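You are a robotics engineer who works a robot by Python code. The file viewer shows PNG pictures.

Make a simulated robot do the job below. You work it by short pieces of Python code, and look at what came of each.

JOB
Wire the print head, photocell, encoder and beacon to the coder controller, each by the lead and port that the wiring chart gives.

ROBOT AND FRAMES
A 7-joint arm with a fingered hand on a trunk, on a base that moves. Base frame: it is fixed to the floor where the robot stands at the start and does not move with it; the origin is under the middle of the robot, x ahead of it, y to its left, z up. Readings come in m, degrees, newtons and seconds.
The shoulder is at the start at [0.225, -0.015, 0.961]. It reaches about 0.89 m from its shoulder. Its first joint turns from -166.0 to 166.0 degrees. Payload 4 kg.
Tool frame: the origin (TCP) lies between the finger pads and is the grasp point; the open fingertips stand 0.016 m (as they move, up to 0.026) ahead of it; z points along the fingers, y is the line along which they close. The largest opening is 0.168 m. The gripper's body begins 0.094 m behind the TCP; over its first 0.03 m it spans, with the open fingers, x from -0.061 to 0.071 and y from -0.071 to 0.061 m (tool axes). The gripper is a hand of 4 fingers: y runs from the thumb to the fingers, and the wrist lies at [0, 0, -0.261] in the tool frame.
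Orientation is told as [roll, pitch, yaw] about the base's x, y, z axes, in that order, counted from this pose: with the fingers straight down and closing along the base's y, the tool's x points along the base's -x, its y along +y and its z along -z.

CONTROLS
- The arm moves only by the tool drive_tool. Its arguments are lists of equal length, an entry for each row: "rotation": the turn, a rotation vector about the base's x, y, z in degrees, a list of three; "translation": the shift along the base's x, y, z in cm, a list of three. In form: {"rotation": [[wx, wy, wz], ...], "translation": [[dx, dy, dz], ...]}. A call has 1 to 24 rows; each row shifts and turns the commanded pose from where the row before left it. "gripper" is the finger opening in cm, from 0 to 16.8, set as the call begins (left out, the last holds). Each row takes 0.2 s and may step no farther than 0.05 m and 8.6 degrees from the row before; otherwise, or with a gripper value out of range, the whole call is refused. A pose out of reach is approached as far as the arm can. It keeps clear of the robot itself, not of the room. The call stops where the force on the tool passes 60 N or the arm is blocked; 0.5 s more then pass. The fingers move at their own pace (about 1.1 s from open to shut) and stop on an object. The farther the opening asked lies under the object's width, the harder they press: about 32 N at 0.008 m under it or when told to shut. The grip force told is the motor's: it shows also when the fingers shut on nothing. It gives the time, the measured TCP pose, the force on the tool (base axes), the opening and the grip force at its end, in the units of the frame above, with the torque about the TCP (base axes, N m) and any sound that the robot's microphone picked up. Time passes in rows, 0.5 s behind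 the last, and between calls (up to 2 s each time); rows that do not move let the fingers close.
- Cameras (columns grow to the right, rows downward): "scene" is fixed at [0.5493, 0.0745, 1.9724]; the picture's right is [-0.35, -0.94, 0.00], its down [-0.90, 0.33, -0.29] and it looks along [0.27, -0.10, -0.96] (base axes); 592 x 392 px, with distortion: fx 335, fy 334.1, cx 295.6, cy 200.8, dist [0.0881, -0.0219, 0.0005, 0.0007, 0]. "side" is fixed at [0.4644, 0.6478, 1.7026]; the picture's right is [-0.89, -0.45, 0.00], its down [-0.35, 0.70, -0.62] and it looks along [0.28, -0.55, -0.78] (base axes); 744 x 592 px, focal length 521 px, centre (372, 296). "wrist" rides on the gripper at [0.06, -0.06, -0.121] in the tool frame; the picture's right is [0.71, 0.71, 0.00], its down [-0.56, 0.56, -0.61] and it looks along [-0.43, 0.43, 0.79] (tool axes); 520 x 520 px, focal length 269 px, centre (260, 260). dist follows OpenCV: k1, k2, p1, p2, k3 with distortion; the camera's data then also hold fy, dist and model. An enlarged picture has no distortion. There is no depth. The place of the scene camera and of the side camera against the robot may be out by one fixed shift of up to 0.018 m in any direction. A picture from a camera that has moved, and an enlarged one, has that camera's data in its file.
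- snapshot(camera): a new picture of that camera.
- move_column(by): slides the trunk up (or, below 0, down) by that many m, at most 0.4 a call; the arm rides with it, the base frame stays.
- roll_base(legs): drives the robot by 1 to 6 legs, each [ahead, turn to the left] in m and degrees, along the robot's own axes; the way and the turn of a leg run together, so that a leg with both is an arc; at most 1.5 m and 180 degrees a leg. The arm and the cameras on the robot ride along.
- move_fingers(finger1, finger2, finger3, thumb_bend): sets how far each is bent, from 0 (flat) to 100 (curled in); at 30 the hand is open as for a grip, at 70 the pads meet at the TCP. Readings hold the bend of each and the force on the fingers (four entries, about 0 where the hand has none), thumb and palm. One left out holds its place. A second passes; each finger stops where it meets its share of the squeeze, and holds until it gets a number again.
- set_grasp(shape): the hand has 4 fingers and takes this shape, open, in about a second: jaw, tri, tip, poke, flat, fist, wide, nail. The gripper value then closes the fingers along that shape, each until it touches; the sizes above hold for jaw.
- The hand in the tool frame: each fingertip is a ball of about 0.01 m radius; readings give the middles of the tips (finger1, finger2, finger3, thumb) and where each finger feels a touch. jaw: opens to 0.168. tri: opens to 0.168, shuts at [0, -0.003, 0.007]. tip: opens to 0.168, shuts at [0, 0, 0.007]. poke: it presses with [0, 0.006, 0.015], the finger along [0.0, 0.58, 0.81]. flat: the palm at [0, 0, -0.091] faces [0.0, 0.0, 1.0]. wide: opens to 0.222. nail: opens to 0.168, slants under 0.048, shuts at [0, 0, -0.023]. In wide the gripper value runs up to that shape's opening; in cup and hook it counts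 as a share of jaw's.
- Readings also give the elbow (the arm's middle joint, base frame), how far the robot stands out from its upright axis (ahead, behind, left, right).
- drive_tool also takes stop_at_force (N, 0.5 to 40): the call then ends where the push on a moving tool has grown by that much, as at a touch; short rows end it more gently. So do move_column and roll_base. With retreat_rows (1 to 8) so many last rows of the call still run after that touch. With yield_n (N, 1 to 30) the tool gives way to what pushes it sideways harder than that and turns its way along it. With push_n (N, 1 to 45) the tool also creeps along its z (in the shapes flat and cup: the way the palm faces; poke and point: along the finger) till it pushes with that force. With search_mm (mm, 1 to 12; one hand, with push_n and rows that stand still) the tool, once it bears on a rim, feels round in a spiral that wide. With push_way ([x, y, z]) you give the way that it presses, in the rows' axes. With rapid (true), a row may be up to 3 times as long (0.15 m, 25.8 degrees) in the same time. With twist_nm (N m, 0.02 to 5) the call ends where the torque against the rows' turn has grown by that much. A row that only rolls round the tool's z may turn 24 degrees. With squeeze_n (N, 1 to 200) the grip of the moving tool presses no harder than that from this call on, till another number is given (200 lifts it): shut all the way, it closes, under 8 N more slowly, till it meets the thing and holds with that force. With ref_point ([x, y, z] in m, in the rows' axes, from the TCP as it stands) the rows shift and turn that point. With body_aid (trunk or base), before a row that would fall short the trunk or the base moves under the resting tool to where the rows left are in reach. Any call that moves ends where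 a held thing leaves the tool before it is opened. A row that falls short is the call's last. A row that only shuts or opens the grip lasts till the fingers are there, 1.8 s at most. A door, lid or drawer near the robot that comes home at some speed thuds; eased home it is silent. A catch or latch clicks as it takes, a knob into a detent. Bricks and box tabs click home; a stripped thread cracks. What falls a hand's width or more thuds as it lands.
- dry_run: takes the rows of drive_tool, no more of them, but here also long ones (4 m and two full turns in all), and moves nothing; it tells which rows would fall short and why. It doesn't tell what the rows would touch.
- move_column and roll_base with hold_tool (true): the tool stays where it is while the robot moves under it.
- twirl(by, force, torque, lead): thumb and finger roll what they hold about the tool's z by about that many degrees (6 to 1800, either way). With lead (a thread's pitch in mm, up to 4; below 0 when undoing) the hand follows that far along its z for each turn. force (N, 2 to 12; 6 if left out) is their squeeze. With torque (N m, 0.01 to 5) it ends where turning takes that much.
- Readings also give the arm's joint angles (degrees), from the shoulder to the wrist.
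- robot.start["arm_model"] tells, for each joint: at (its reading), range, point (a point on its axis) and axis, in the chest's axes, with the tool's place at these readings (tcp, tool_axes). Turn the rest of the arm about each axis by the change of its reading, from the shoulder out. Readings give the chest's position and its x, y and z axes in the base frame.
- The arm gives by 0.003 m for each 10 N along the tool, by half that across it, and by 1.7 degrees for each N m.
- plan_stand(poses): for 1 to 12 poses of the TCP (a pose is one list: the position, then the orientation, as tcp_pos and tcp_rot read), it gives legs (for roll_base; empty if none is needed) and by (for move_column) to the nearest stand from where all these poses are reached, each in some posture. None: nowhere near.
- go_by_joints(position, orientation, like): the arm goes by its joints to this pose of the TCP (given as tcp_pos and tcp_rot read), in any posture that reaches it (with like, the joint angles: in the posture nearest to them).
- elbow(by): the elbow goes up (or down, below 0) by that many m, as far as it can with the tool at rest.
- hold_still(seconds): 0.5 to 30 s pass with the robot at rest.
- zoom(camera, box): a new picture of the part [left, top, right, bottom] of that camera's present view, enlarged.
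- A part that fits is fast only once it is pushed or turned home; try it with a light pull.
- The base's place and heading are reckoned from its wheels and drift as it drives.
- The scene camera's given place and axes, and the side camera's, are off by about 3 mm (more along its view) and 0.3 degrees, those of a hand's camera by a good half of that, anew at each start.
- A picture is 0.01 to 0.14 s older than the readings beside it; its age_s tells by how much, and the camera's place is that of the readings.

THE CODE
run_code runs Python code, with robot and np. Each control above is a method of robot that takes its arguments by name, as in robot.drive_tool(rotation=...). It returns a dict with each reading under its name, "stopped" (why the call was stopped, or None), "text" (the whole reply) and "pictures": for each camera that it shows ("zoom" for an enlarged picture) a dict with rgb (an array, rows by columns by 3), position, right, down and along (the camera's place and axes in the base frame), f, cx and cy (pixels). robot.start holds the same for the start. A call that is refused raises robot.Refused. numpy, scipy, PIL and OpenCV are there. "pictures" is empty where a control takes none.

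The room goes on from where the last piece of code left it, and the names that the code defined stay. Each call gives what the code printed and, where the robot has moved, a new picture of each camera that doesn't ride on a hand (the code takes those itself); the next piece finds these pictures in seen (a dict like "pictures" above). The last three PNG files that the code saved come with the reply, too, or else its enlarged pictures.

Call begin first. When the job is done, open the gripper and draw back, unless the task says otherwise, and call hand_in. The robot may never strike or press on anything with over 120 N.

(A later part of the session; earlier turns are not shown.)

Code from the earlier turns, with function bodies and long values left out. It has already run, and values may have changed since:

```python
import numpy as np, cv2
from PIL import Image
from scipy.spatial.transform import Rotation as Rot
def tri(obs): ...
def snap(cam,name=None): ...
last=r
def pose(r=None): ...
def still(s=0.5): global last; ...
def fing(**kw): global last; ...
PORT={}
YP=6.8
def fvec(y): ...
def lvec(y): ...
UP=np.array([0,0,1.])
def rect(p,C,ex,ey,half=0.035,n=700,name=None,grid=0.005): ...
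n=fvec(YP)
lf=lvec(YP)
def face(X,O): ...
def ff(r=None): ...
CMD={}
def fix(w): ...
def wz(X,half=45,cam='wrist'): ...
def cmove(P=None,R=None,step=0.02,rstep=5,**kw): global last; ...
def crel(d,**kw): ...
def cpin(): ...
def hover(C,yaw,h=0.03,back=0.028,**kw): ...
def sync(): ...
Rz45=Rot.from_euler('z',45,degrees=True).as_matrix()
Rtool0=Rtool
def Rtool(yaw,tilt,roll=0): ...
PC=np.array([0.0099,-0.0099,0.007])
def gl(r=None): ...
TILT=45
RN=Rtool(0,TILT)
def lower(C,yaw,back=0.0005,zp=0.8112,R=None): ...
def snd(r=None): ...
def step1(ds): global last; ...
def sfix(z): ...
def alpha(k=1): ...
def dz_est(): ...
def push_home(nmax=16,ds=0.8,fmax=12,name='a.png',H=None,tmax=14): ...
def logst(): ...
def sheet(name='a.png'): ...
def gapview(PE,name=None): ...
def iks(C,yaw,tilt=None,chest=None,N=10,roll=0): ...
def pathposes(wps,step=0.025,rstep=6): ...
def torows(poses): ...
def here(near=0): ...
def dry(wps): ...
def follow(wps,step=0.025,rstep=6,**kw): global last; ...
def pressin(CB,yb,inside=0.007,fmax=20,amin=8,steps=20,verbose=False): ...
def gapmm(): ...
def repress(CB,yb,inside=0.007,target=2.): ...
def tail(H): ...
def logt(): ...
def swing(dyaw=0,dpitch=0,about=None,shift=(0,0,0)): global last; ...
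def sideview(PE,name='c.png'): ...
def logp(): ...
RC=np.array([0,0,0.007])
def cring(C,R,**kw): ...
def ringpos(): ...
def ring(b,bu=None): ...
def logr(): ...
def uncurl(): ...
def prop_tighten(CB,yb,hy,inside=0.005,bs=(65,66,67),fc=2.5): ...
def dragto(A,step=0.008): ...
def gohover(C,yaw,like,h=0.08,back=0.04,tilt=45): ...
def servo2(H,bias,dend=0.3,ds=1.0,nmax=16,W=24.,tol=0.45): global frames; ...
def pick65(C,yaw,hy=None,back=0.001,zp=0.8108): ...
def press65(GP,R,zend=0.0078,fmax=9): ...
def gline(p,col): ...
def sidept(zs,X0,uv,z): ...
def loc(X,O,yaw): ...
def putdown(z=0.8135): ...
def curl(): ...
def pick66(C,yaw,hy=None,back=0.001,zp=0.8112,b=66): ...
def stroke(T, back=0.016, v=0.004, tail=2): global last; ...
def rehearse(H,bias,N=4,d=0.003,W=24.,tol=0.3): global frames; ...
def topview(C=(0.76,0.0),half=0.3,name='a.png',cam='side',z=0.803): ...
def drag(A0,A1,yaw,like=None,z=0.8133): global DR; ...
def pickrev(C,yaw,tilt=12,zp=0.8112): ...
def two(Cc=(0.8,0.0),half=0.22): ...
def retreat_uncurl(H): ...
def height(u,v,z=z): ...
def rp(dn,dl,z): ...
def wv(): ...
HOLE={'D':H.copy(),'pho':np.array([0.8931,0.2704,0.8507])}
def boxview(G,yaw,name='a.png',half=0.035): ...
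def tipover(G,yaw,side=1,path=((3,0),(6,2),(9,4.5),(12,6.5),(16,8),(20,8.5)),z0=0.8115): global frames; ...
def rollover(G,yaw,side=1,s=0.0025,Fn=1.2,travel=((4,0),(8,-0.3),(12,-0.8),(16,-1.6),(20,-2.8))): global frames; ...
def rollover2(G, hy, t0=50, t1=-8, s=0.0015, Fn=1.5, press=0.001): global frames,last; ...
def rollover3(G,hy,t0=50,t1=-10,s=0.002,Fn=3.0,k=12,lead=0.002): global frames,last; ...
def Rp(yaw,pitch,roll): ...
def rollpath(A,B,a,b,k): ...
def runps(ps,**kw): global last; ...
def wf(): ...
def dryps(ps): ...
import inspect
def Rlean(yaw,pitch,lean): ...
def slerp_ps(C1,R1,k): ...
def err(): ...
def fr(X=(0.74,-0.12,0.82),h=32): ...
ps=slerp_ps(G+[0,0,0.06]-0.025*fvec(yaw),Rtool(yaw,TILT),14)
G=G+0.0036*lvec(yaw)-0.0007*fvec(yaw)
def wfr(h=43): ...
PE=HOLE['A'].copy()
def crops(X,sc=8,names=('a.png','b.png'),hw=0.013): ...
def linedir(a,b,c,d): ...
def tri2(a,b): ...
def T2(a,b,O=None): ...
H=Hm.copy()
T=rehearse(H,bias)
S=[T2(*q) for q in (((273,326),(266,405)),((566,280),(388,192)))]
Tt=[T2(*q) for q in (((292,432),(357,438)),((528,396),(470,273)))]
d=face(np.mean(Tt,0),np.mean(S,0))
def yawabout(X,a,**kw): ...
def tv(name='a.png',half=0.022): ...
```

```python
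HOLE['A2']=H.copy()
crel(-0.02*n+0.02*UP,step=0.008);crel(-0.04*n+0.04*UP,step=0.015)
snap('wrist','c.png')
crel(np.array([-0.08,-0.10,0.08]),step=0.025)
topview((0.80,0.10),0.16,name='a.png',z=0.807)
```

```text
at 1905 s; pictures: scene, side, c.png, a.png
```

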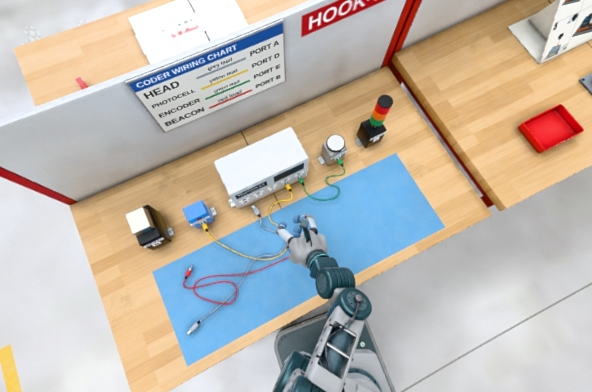

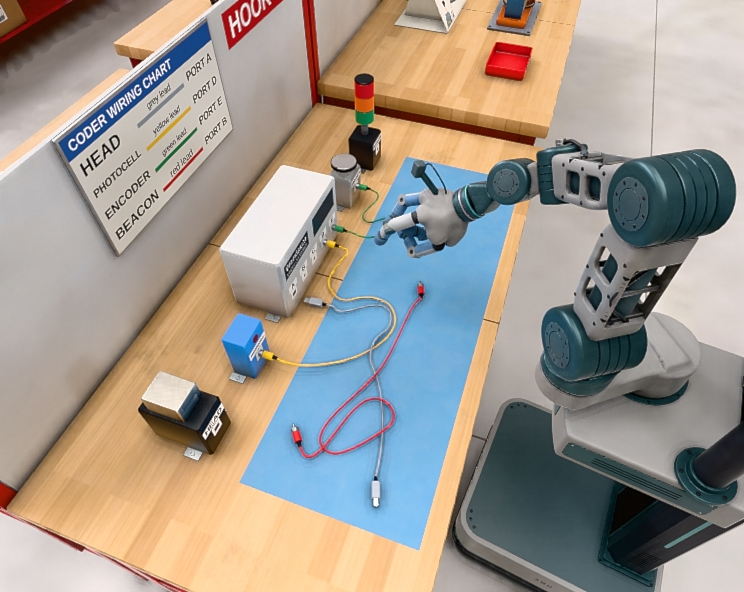

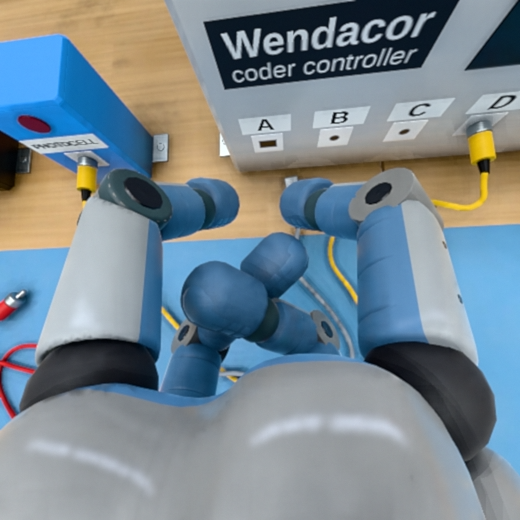

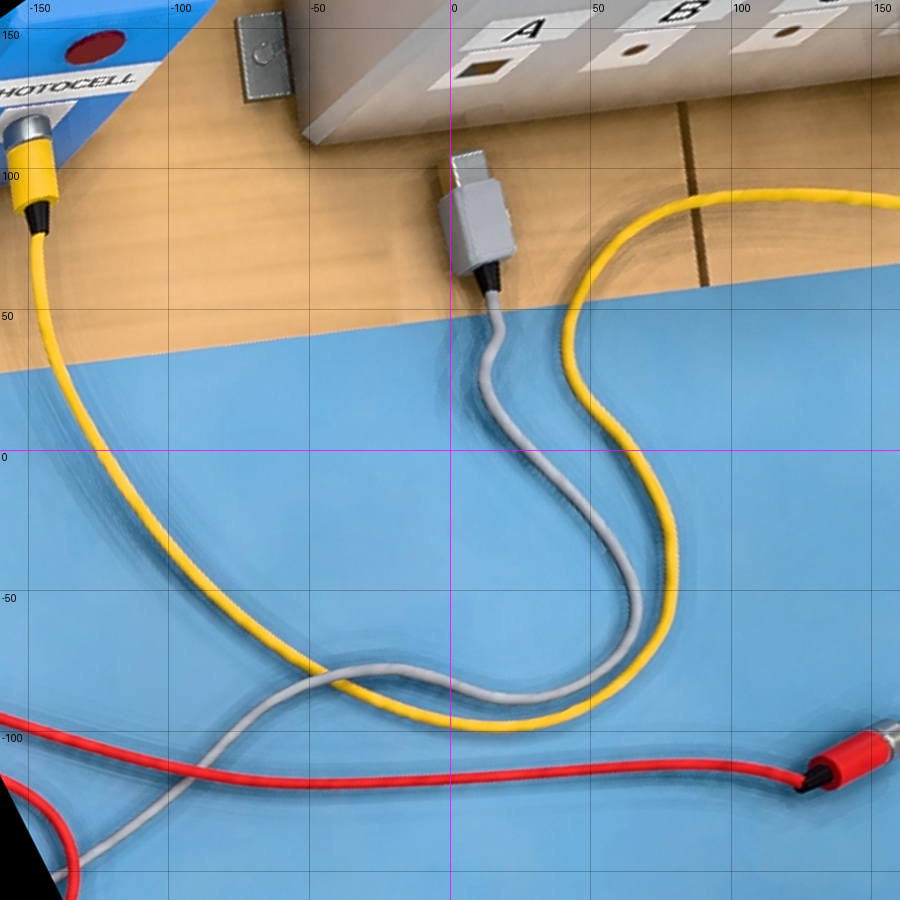

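```python
crel(np.array([-0.03,-0.08,0.05]),step=0.025)
def tips(): print(last['bend'],np.round(np.array(last['fingertips'])*1000,1).tolist(),last['finger forces'])
fing(finger1=50,thumb_bend=50);fing(finger3=50);fing(finger2=50);still(0.7);tips()
for b in (30,15,0):
    fing(finger1=b);still(0.5);tips()
fing(finger1=100);still(1.5);tips()
for b in (70,76,80,84,88):
    fing(finger3=b);still(0.5);tips()
    if last['finger forces'][2]>3: break
zs=wz(cpin()+[0,0,0.03],50,'side');Image.fromarray(zs['rgb']).save('b.png');snap('wrist','c.png')
```

```text
[50.0, 57.0, 50.0, 50.0] [[51.2, -0.1, 6.3], [0.1, 37.4, 5.3], [-50.9, 0.0, 6.3], [0.4, -52.2, 6.0]] [0.0, 0.0, 0.0, 0.0, 0.1, 0.0]
[33.0, 50.0, 50.0, 50.0] [[87.2, -0.5, 8.1], [0.5, 50.9, 6.3], [-50.9, 0.0, 6.3], [0.4, -52.2, 6.0]] [0.1, 0.1, 0.0, 0.0, 0.0, 0.0]
[15.0, 50.0, 50.0, 50.0] [[112.1, -0.7, -3.4], [0.5, 50.9, 6.3], [-50.9, 0.0, 6.3], [0.4, -52.2, 6.0]] [0.1, 0.0, 0.0, 0.0, 0.1, 0.0]
[0.0, 50.0, 50.0, 50.0] [[125.4, 0.2, -14.7], [0.5, 50.9, 6.3], [-50.9, 0.0, 6.3], [0.4, -52.2, 6.0]] [0.1, 0.0, 0.0, 0.0, 0.0, 0.0]
[78.0, 50.0, 50.0, 50.0] [[-5.4, -0.2, -4.9], [0.5, 50.9, 6.3], [-50.9, 0.0, 6.3], [0.4, -52.2, 6.0]] [0.0, 0.1, 0.0, 0.0, 0.0, 0.0]
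[98.0, 50.0, 69.0, 50.0] [[-24.5, 0.8, -46.5], [0.5, 50.9, 6.3], [-10.1, -0.7, 7.0], [0.4, -52.2, 6.0]] [0.0, 0.0, 0.0, 0.1, 0.0, 0.0]
[100.0, 50.0, 76.0, 50.0] [[-24.0, 0.3, -52.1], [0.5, 50.9, 6.3], [1.2, -0.6, -1.7], [0.4, -52.2, 6.0]] [0.0, 0.0, 0.1, 0.1, 0.0, 0.0]
[100.0, 50.0, 79.0, 50.0] [[-22.9, 0.3, -50.7], [0.5, 50.9, 6.3], [7.3, 0.2, -7.5], [0.4, -52.2, 6.0]] [0.0, 0.0, 0.0, 0.0, 0.0, 0.0]
[100.0, 50.0, 83.0, 50.0] [[-22.4, -0.1, -52.5], [0.5, 50.9, 6.3], [12.3, 0.1, -15.8], [0.4, -52.2, 6.0]] [0.1, 0.0, 0.0, 0.0, 0.0, 0.0]
[100.0, 50.0, 86.0, 50.0] [[-23.7, -0.8, -54.2], [0.5, 50.9, 6.3], [15.4, -0.5, -21.9], [0.4, -52.2, 6.0]] [0.0, 0.1, 0.0, 0.0, 0.0, 0.0]
at 1926 s; pictures: scene, side, b.png, c.png
```

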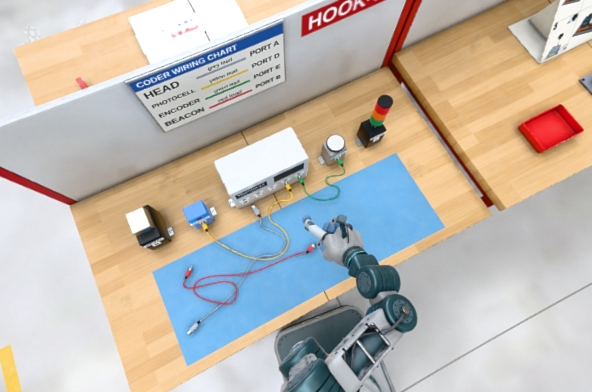

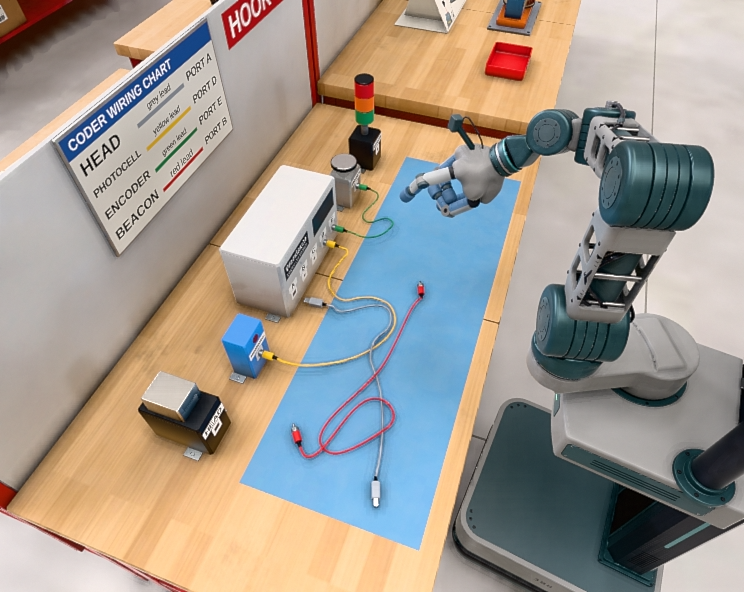

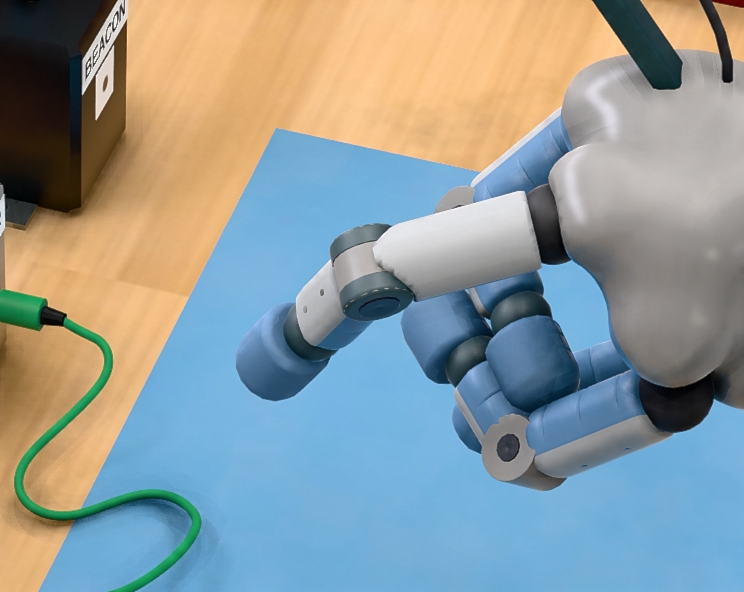

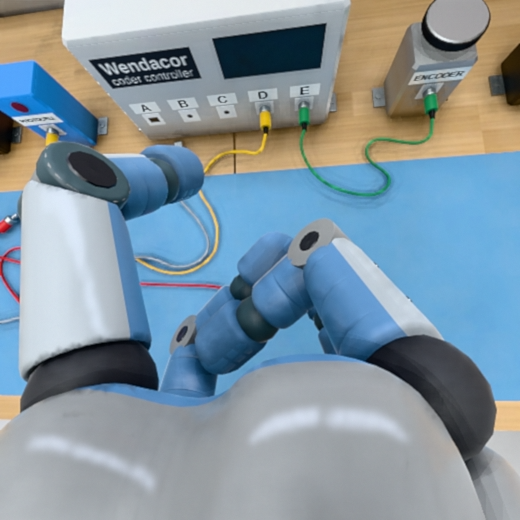

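```python
fing(finger3=55);still(0.8);fing(finger1=55);still(1.5);tips()
fing(finger3=100);still(1.8);fing(finger1=90);still(1.5);tips()
for b in (62,66,68,70,72,75):
    fing(finger2=b,thumb_bend=b);still(0.5);tips();print(last['grip_force'],last['gripper_width'])
z1=wz(cpin()+[0,0,0.03],40,'side');Image.fromarray(z1['rgb']).save('b.png');snap('wrist','c.png')
```

```text
[55.0, 50.0, 55.0, 50.0] [[40.6, 0.0, 7.5], [0.5, 50.9, 6.3], [-39.3, -0.1, 7.0], [0.4, -52.2, 6.0]] [0.0, 0.0, 0.1, 0.0, 0.0, 0.0]
[87.0, 50.0, 100.0, 50.0] [[-16.0, -0.5, -25.4], [0.5, 50.9, 6.3], [23.3, 0.2, -54.9], [0.4, -52.2, 6.0]] [0.0, 0.1, 0.1, 0.1, 0.0, 0.0]
[87.0, 62.0, 100.0, 62.0] [[-16.0, -0.5, -25.4], [-0.1, 27.8, 6.9], [23.3, 0.2, -54.9], [-0.2, -25.9, 6.9]] [0.1, 0.1, 0.0, 0.0, 0.0, 0.0]
0.1 0.0289
[87.0, 66.0, 100.0, 66.0] [[-16.0, -0.5, -25.4], [-0.3, 18.3, 7.1], [23.3, 0.2, -54.9], [0.1, -18.1, 7.1]] [0.1, 0.0, 0.0, 0.0, 0.0, 0.0]
0.0 0.0252
[87.0, 68.0, 100.0, 68.0] [[-16.0, -0.5, -25.4], [0.0, 13.7, 6.1], [23.3, 0.2, -54.9], [-0.2, -13.3, 6.3]] [0.0, 0.0, 0.1, 0.1, 0.1, 0.0]
0.0 0.0233
[87.0, 70.0, 100.0, 70.0] [[-16.0, -0.5, -25.4], [0.1, 9.1, 7.2], [23.3, 0.2, -54.9], [-0.1, -10.0, 6.9]] [0.0, 0.0, 0.1, 0.0, 0.1, 0.0]
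0.0 0.0218
[87.0, 71.0, 100.0, 71.0] [[-16.0, -0.5, -25.4], [0.0, 8.0, 5.1], [23.3, 0.2, -54.9], [0.2, -8.0, 5.7]] [0.1, 0.1, 0.0, 0.1, 0.1, 0.0]
0.1 0.0204
[87.0, 71.0, 100.0, 72.0] [[-16.0, -0.5, -25.4], [0.2, 8.3, 4.4], [23.3, 0.2, -54.9], [0.3, -6.5, 4.7]] [0.0, 0.0, 0.1, 0.2, 0.1, 0.0]
0.0 0.0192
at 1944 s; pictures: scene, side, b.png, c.png
```

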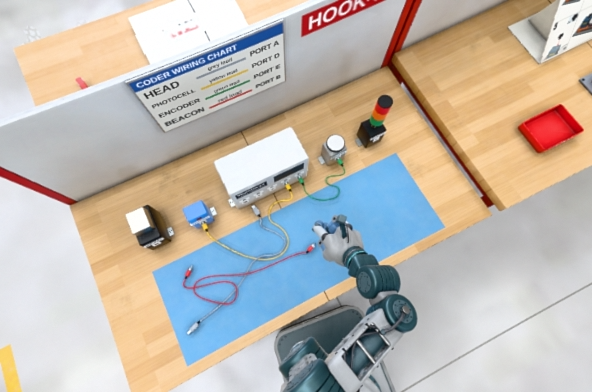

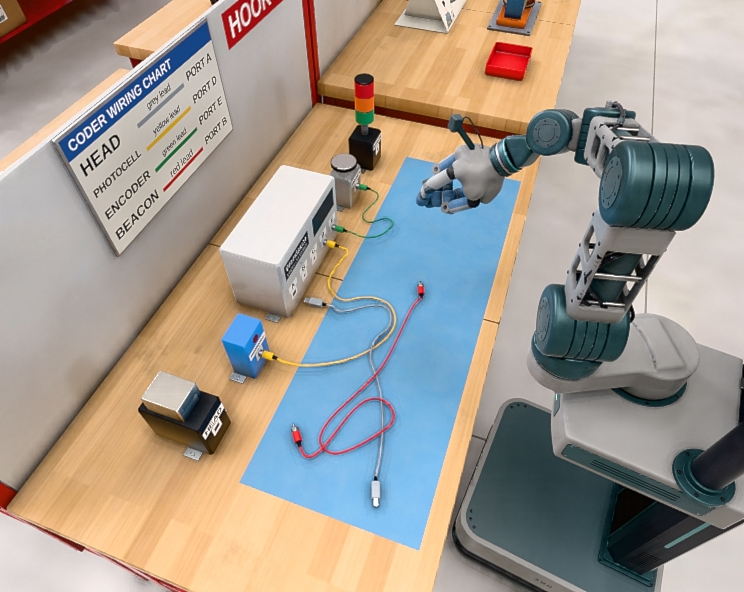

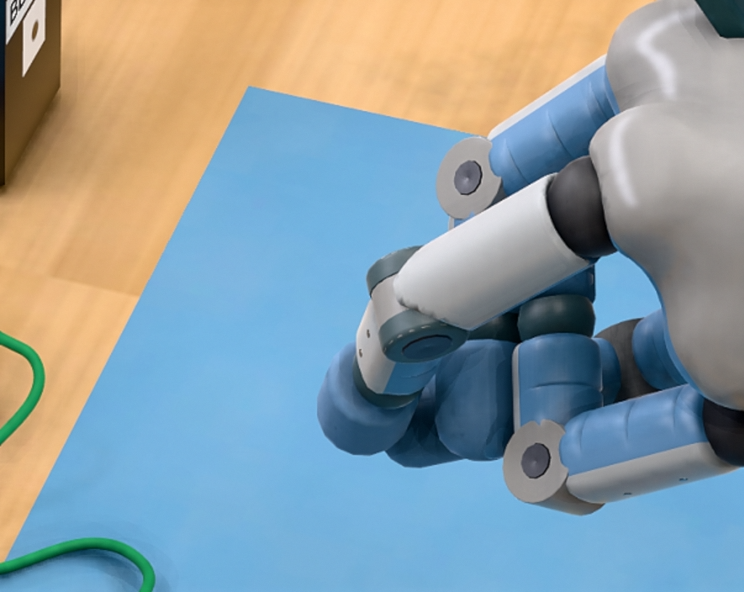

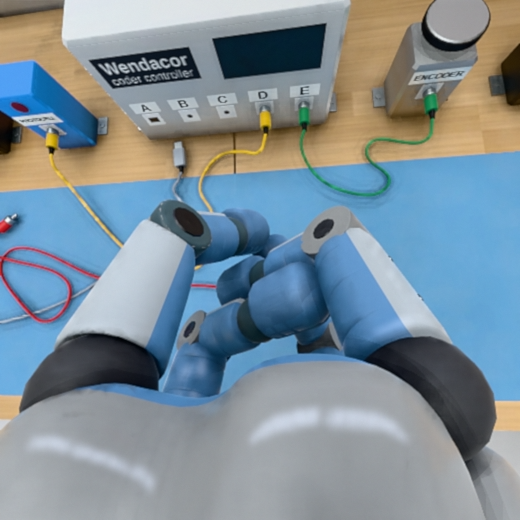

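```python
w=fix(snap('wrist'));s1=sfix(z1)
for nm,a,b in (('f3 PIP',(191,327),(536,461)),('f1 PIP',(322,228),(468,177))):
    X,r=tri([(w,a),(s1,b)]);t=CMD['R'].T@(X-CMD['P']);print(nm,np.round(t*1000,1),np.round(r*1000,1))
    for tilt in (30,35,40,45):
        c,s=np.cos(np.radians(tilt)),np.sin(np.radians(tilt));d=t-[0,0,0.007]
        print('  tilt',tilt,'fwd',round(1000*(d[0]*c+d[2]*s),1),'up',round(1000*(d[0]*s-d[2]*c),1))
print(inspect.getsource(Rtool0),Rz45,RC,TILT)
```

```text
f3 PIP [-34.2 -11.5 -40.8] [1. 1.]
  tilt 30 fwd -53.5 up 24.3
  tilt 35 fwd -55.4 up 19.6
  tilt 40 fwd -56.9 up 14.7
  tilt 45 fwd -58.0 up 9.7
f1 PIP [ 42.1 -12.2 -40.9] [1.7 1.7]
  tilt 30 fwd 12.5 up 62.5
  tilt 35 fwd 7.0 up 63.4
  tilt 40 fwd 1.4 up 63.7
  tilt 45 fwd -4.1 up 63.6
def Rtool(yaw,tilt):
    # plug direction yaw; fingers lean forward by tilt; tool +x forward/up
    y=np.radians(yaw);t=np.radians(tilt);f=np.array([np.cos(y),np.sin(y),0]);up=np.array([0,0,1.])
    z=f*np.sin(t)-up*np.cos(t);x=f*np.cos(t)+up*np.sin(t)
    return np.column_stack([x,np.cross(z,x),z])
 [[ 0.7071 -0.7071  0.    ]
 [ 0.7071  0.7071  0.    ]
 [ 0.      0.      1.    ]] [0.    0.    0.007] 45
at 1944 s; pictures: none, as the robot has not moved
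```

```python
def mode(m):
    global Rz45,PC,RN,TILT,FI,MODE
    MODE=m
    if m=='adj': a,TILT,PC,FI=45,45,np.array([0.0099,-0.0099,0.007]),(0,3)
    elif m=='opp': a,TILT,PC,FI=90,40,np.array([0,0,0.007]),(0,2)
    Rz45=Rot.from_euler('z',a,degrees=True).as_matrix();RN=Rtool(0,TILT)
PC0,RN0=PC.copy(),RN.copy();mode('adj');print(np.abs(RN-RN0).max(),PC-PC0)
mode('opp');print(RN)
chs=np.array(last['chest position']);print(chs,last['joint angles'])
for nm,C,yaw in (('pick',[0.875,0.09,0.811],10),('A',HOLE['A2']-0.025*n,YP),('head',PORT['head']-0.025*n,YP)):
    print(nm,iks(np.array(C),yaw,N=14))
```

```text
0.0 [0. 0. 0.]
[[ 0.     -0.766   0.6428]
 [-1.     -0.      0.    ]
 [ 0.     -0.6428 -0.766 ]]
[ 0.1872 -0.0009  1.0415] [-33.4, 104.0, -7.4, 127.0, -59.3, 33.6, 108.1]
pick [array([-56.,  71.,  36., 109., -16.,  -3., 159.]), array([  43.,  -73.,   37.,  108.,   13.,   -3., -164.])]
A [array([-61.,  71.,  33., 104., -10.,   4., 168.]), array([  36.,  -69.,   32.,  106.,   16.,    4., -161.])]
head [array([ -18.,  -40.,   45.,   84.,   32.,   20., -149.]), array([ -47.,    0.,   40.,   93.,   25.,   13., -154.])]
at 1944 s; pictures: none, as the robot has not moved
```

```python
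fing(finger2=50,thumb_bend=50);still(0.3);fing(finger1=55);still(1.5);fing(finger3=55);still(1.8);tips()
fing(finger2=100);still(1.8);fing(thumb_bend=90);still(1.5);fing(finger1=61,finger3=61);tips()
def gl(r=None):
    r=r or last;p,R=pose(r);t=np.array(r['fingertips']);T=r.get('touch') or [None]*4;i,j=FI
    Rn=R@RN.T
    s='bend %s a %s b %s F %s zw %.4f %.4f'%([r['bend'][i],r['bend'][j]],np.round(t[i]*1000,1),np.round(t[j]*1000,1),r['finger forces'],(p+R@t[i])[2],(p+R@t[j])[2])
    for k in range(4):
        if T[k] is not None: s+=' | t%d %s'%(k,np.round(1000*RN@(np.array(T[k])-t[k]),1))
    print(s,'W',np.round(Rn.T@np.array(r['force']),1))
G=np.array([0.880,0.091,0.807]);yaw=10
ps=slerp_ps(G+[0,0,0.09]-0.07*fvec(yaw),Rtool(yaw,TILT),16)
dryps(ps);runps(ps);err()
```

```text
Traceback (most recent call last):
  File "code268", line 1, in <module>
    fing(finger2=50,thumb_bend=50);still(0.3);fing(finger1=55);still(1.5);fing(finger3=55);still(1.8);tips()
                                   ~~~~~^^^^^
  File "code11", line 31, in still
    last=robot.hold_still(seconds=s);return last
Refused: 0.3 is not a number from 0.5 to 30
at 1946 s; pictures: scene, side
```

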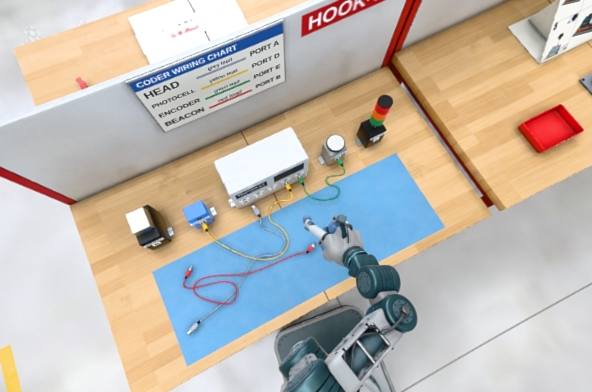

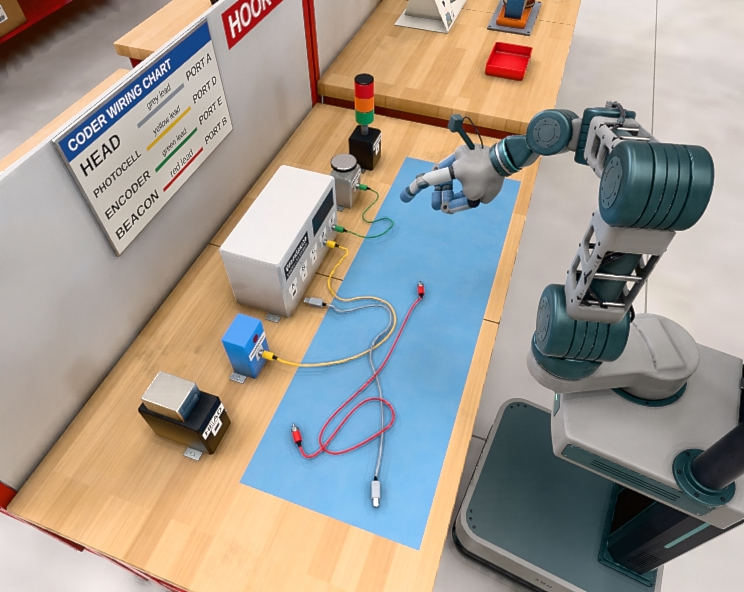

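```python
fing(finger1=55);still(1.5);fing(finger3=55);still(1.8);tips()
fing(finger2=100);still(1.8);fing(thumb_bend=90);still(1.5);fing(finger1=61,finger3=61);tips()
def gl(r=None):
    r=r or last;p,R=pose(r);t=np.array(r['fingertips']);T=r.get('touch') or [None]*4;i,j=FI
    Rn=R@RN.T
    s='bend %s a %s b %s F %s zw %.4f %.4f'%([r['bend'][i],r['bend'][j]],np.round(t[i]*1000,1),np.round(t[j]*1000,1),r['finger forces'],(p+R@t[i])[2],(p+R@t[j])[2])
    for k in range(4):
        if T[k] is not None: s+=' | t%d %s'%(k,np.round(1000*RN@(np.array(T[k])-t[k]),1))
    print(s,'W',np.round(Rn.T@np.array(r['force']),1))
G=np.array([0.880,0.091,0.807]);yaw=10
ps=slerp_ps(G+[0,0,0.09]-0.07*fvec(yaw),Rtool(yaw,TILT),16)
r=dryps(ps)
if 'every row' in r['text']: runps(ps);err()
snap('wrist','c.png')
```

```text
[55.0, 50.0, 55.0, 50.0] [[40.6, 0.3, 7.5], [0.0, 52.4, 6.3], [-40.5, 0.0, 5.9], [0.3, -51.2, 7.4]] [0.0, 0.0, 0.1, 0.0, 0.0, 0.0]
[61.0, 99.0, 61.0, 90.0] [[28.7, 0.7, 7.1], [0.1, -20.9, -53.7], [-29.2, -0.2, 6.4], [0.5, 14.7, -11.8]] [0.0, 0.0, 0.0, 0.0, 0.0, 0.0]
every row is in reach
fingertips at the last pose, as now bent (base frame): [[0.817, 0.05, 0.898], [0.79, 0.075, 0.958], [0.806, 0.108, 0.899], [0.789, 0.075, 0.904]]
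[-51.9, 72.1, 12.0, 126.9, -19.1, 5.0, 157.6]
pinch [0.8112 0.0776 0.8961] dP [ 0.2 -1.3 -0.9] dR [0.1 0.1 0. ]
at 1962 s; pictures: scene, side, c.png
```

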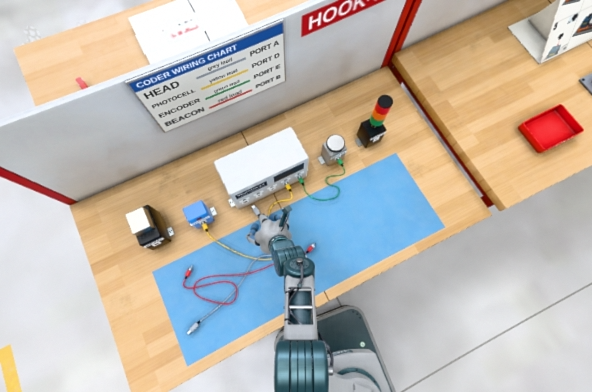

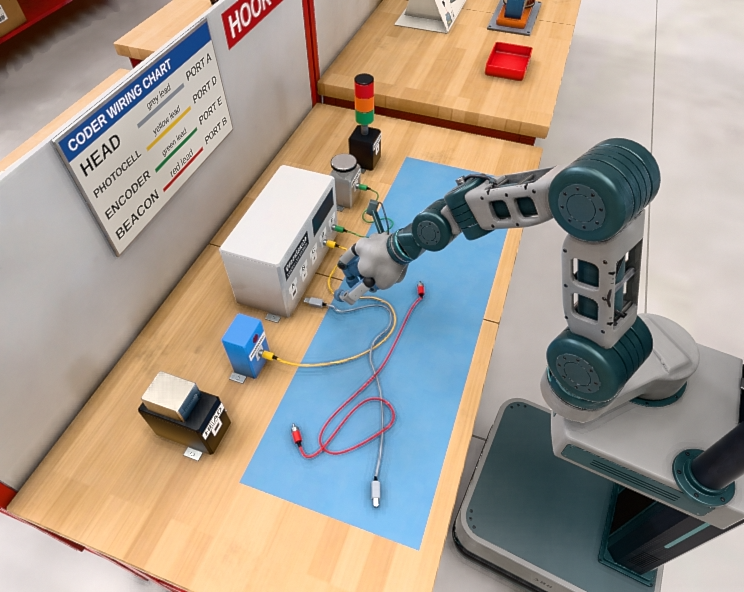

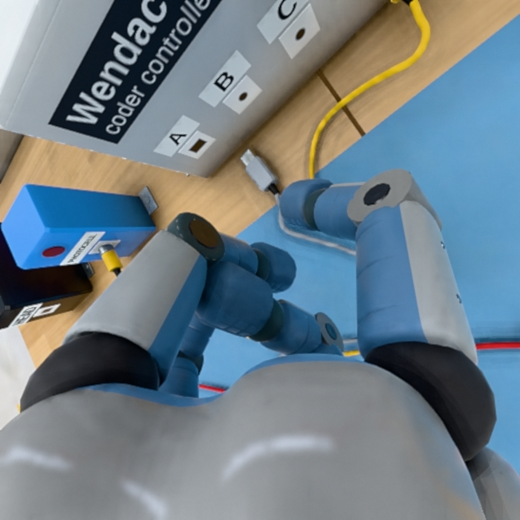

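```python
def tipsp():
    t=np.array(last['fingertips']);print(last['bend'],[np.round(1000*RN@(x-PC),1).tolist() for x in t])
tipsp();fing(thumb_bend=100);still(1.0);tipsp()
fing(finger1=52,finger3=52)
fing(thumb_bend=55);still(1.5);fing(finger2=55);still(1.8)
fing(thumb_bend=100);still(1.8);tipsp();fing(finger2=90);still(1.5);fing(finger1=61,finger3=61);tipsp()
snap('wrist','c.png');z1=wz(cpin()+[0,0,0.03],40,'side');Image.fromarray(z1['rgb']).save('b.png')
```

```text
[61.0, 99.0, 61.0, 90.0] [[-0.5, -28.7, -0.5], [-23.0, -0.1, 59.9], [-0.2, 29.0, -0.1], [-23.3, -0.5, 5.0]]
[61.0, 100.0, 61.0, 98.0] [[-0.5, -28.7, -0.5], [-24.1, 0.6, 59.5], [-0.2, 29.0, -0.1], [-34.7, -0.0, 7.6]]
[52.0, 55.0, 52.0, 100.0] [[-0.1, -46.7, -1.0], [-30.6, 0.1, -25.9], [-0.2, 47.2, -0.2], [-45.1, -0.1, 9.9]]
[61.0, 64.0, 61.0, 100.0] [[-0.5, -28.9, -0.3], [-20.9, 0.3, -12.4], [0.1, 29.0, -0.2], [-45.6, 0.7, 10.4]]
at 1977 s; pictures: scene, side, c.png, b.png
```

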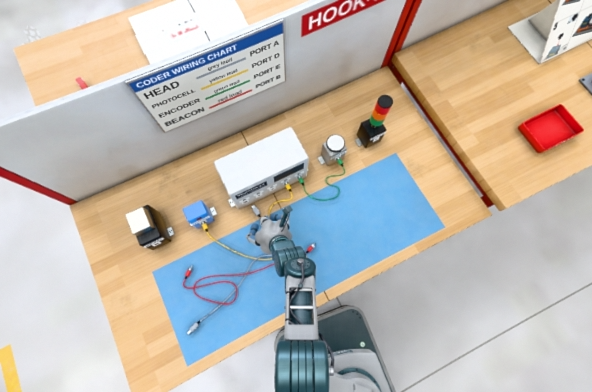

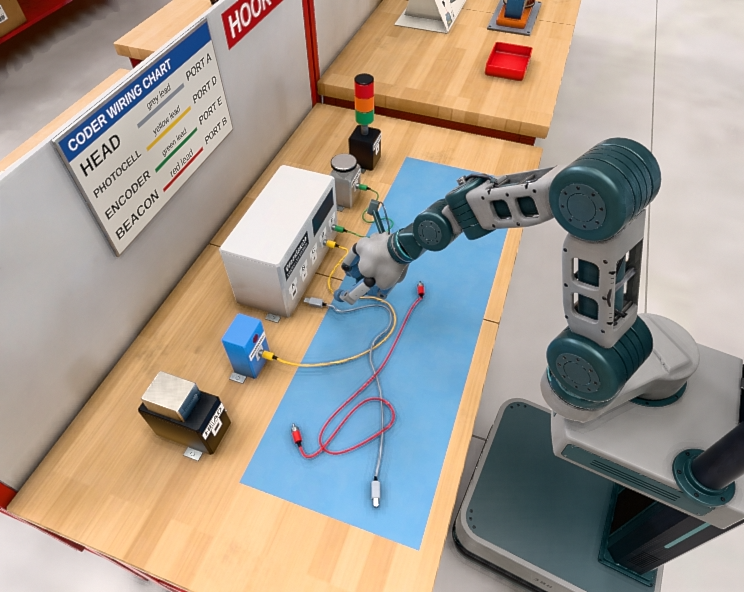

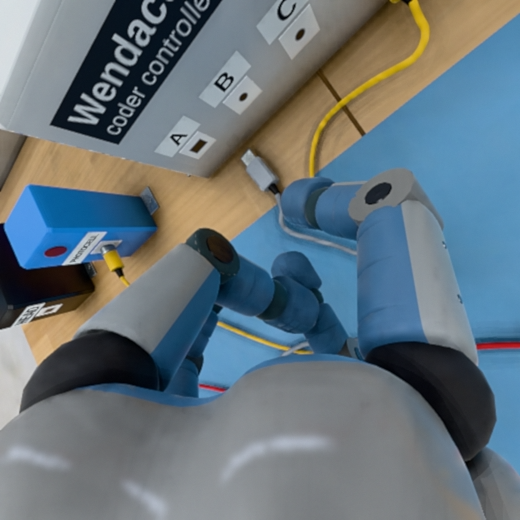

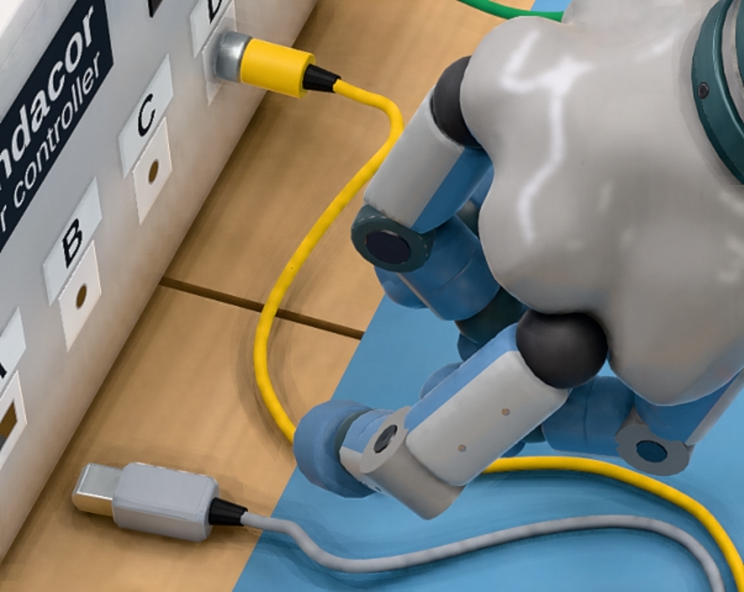

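```python
fing(finger2=52,finger1=52,finger3=52);fing(thumb_bend=55);still(1.8)
def curl2():
    fing(finger2=100);still(1.8);fing(thumb_bend=100);still(1.8);fing(finger1=62,finger3=62);tipsp()
def mode(m):
    global Rz45,PC,RN,TILT,FI,MODE
    MODE=m
    if m=='adj': a,TILT,PC,FI=45,45,np.array([0.0099,-0.0099,0.007]),(0,3)
    elif m=='opp': a,TILT,PC,FI=90,36,np.array([0,0,0.007]),(0,2)
    Rz45=Rot.from_euler('z',a,degrees=True).as_matrix();RN=Rtool(0,TILT)
mode('opp');curl2()
hover(G,yaw,h=0.04,back=0.03,step=0.012);sync();err();print(last['joint angles'])
z=boxview(G+[0,0,0.0067],yaw);snap('wrist','c.png')
```

```text
[61.0, 100.0, 62.0, 99.0] [[-0.9, -27.5, -0.1], [-20.8, -0.3, 60.1], [0.5, 27.7, 0.4], [-34.2, 0.2, 11.1]]
pinch [0.85   0.087  0.8467] dP [-0.4  1.2 -0.3] dR [0.2 0.1 0.1]
[-49.6, 63.7, 24.8, 117.0, -14.2, 4.7, 161.1]
at 1990 s; pictures: scene, side, a.png, c.png
```

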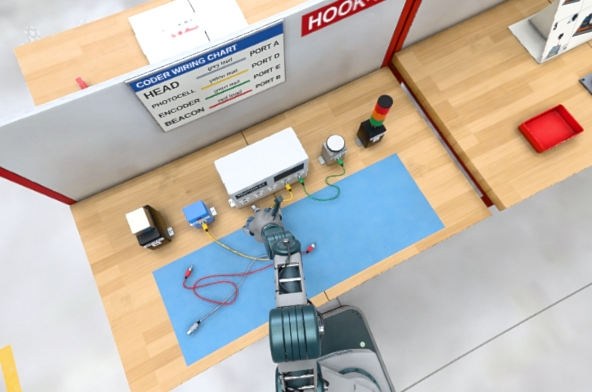

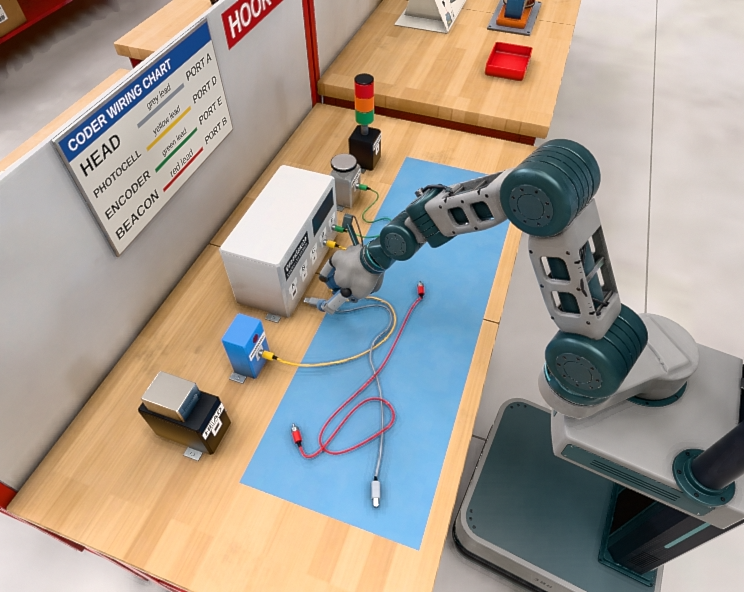

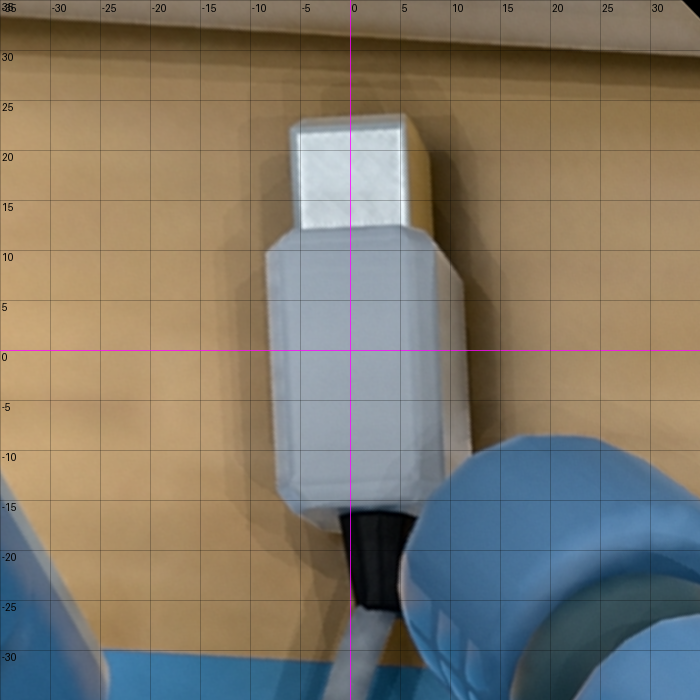

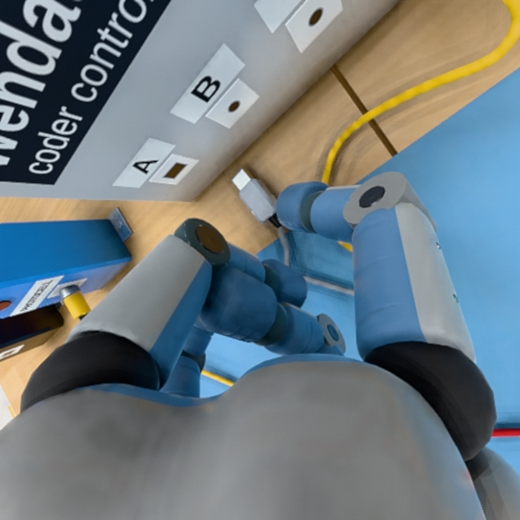

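```python
G=G-0.0003*lvec(yaw)-0.0017*fvec(yaw);yaw=12
fing(finger1=63,finger3=63)
lower(G,yaw,back=0.003,zp=0.8106)
frames=[]
def wfr(h=43,fw=0.010):
    X=cpin()+CMD['R']@RN.T@np.array([fw,0,0]);z=wz(X,h);f,l,u=(CMD['R']@RN.T).T
    frames.append(rect(z,X,-l,f,half=0.022,n=360))
wfr()
for b in (65,66,67,68):
    fing(finger1=b,finger3=b);gl();wfr()
    if last['finger forces'][0]>12: break
sheet()
```

```text
offset [-0.2 -0.3 -0.1] [0.4 1.  0.7]
bend [63.0, 63.0] a [23.5 -0.2  6.4] b [-24.4   0.6   6.4] F [2.7, 0.0, 1.8, 0.1, 0.0, 0.0] zw 0.8121 0.8117 | t0 [  1.2  -2.1 -13.1] | t2 [  2.    1.3 -12.3] W [-1.1  0.6  4.9]
bend [63.0, 63.0] a [24.9  0.5  5.5] b [-24.   -0.5   6.3] F [1.9, 0.1, 1.6, 0.0, 0.0, 0.0] zw 0.8118 0.8117 | t0 [  2.3   0.2 -12.3] | t2 [  0.8   1.5 -12.7] W [-0.9  0.7  2.2]
bend [67.0, 65.0] a [17.3  0.1  6.4] b [-22.3   0.4   6.1] F [3.2, 0.0, 0.0, 0.1, 0.1, 0.1] zw 0.8115 0.8115 | t0 [  1.1   0.2 -11. ] W [-0.3 -1.   4.1]
bend [68.0, 65.0] a [14.4 -0.1  6.9] b [-18.4   0.1   7.7] F [9.2, 0.0, 4.6, 0.0, 0.0, 0.0] zw 0.8121 0.8113 | t0 [-0.5  5.  -6.7] | t2 [ 0.7 -5.4  0.5] W [0.8 0.8 3.7]
bend [66.0, 67.0] a [16.8 -0.1  7.1] b [-15.    0.    8.3] F [8.1, 0.1, 9.4, 0.1, 0.0, 0.1] zw 0.8135 0.8125 | t0 [-0.3  5.  -3. ] | t2 [ 2.  -4.3 -4.4] W [-0.4  2.5  5.7]
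at 2002 s; pictures: scene, side, a.png
```

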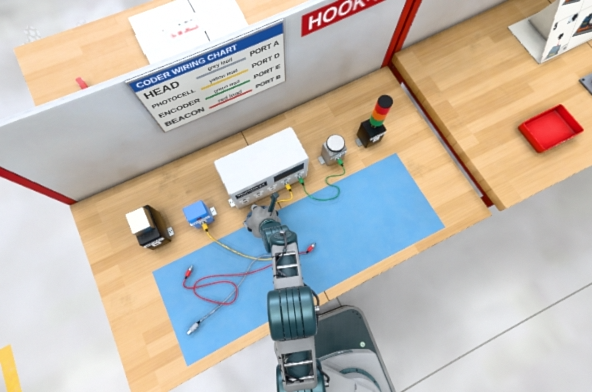

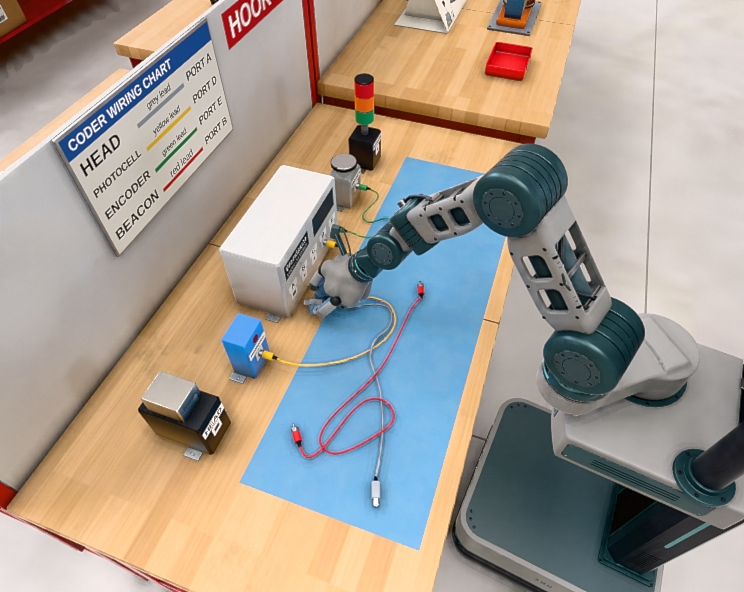

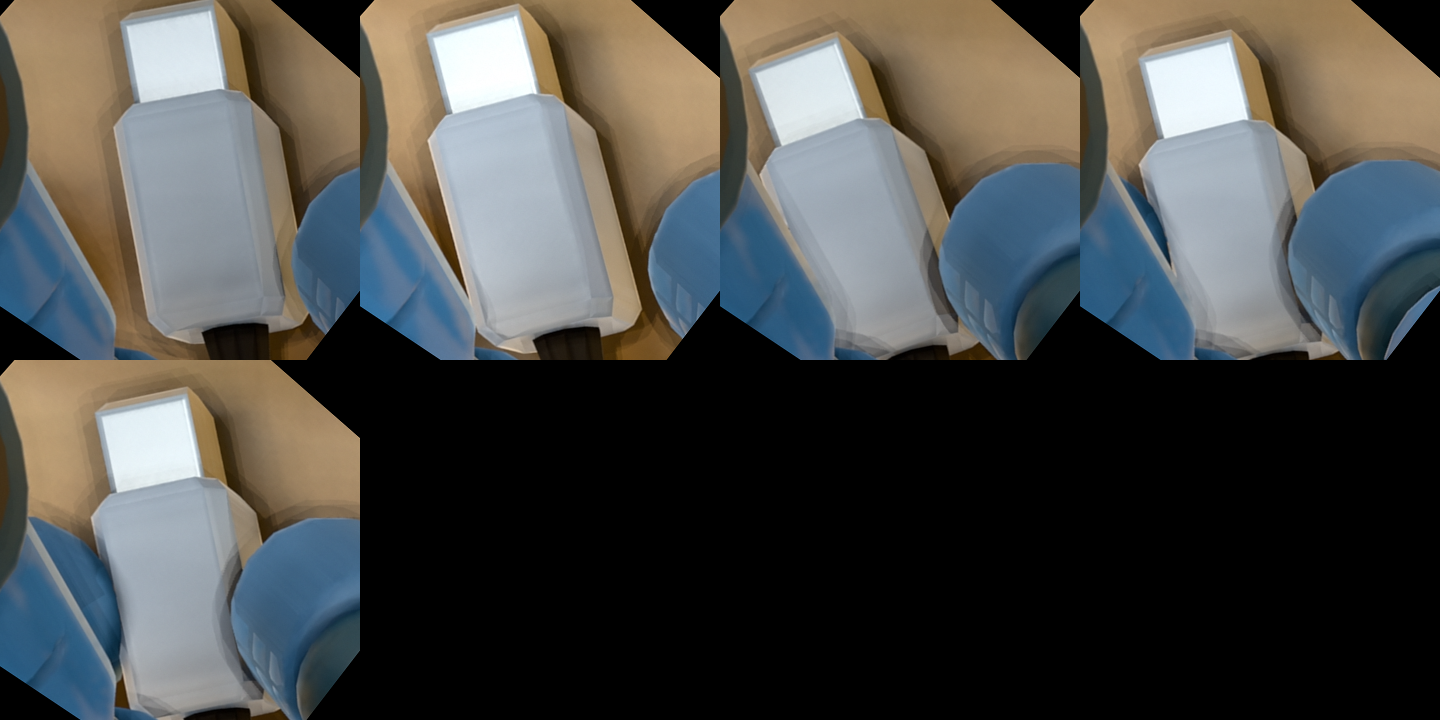

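```python
frames=[]
crel([0,0,0.007],step=0.002);gl();wfr();still(1.0);gl();wfr()
z1=wz(cpin()+0.01*fvec(yaw),16,'side');Image.fromarray(z1['rgb']).save('b.png');sheet()
```

```text
bend [68.0, 65.0] a [13.4 -0.3  7. ] b [-18.8   0.2   7.5] F [7.7, 0.0, 7.7, 0.0, 0.0, 0.0] zw 0.8185 0.8178 | t0 [-1.1  7.6 -0.2] | t2 [ 1.5 -6.6  0.1] W [-0.3 -0.4 -0.6]
bend [68.0, 65.0] a [13.4 -0.3  7. ] b [-19.2   0.2   8.3] F [7.7, 0.1, 7.6, 0.0, 0.0, 0.1] zw 0.8181 0.8168 | t0 [-1.1  8.1  0.1] | t2 [ 0.8 -7.9  1.1] W [-0.7  0.1 -0. ]
at 2005 s; pictures: scene, side, b.png, a.png
```

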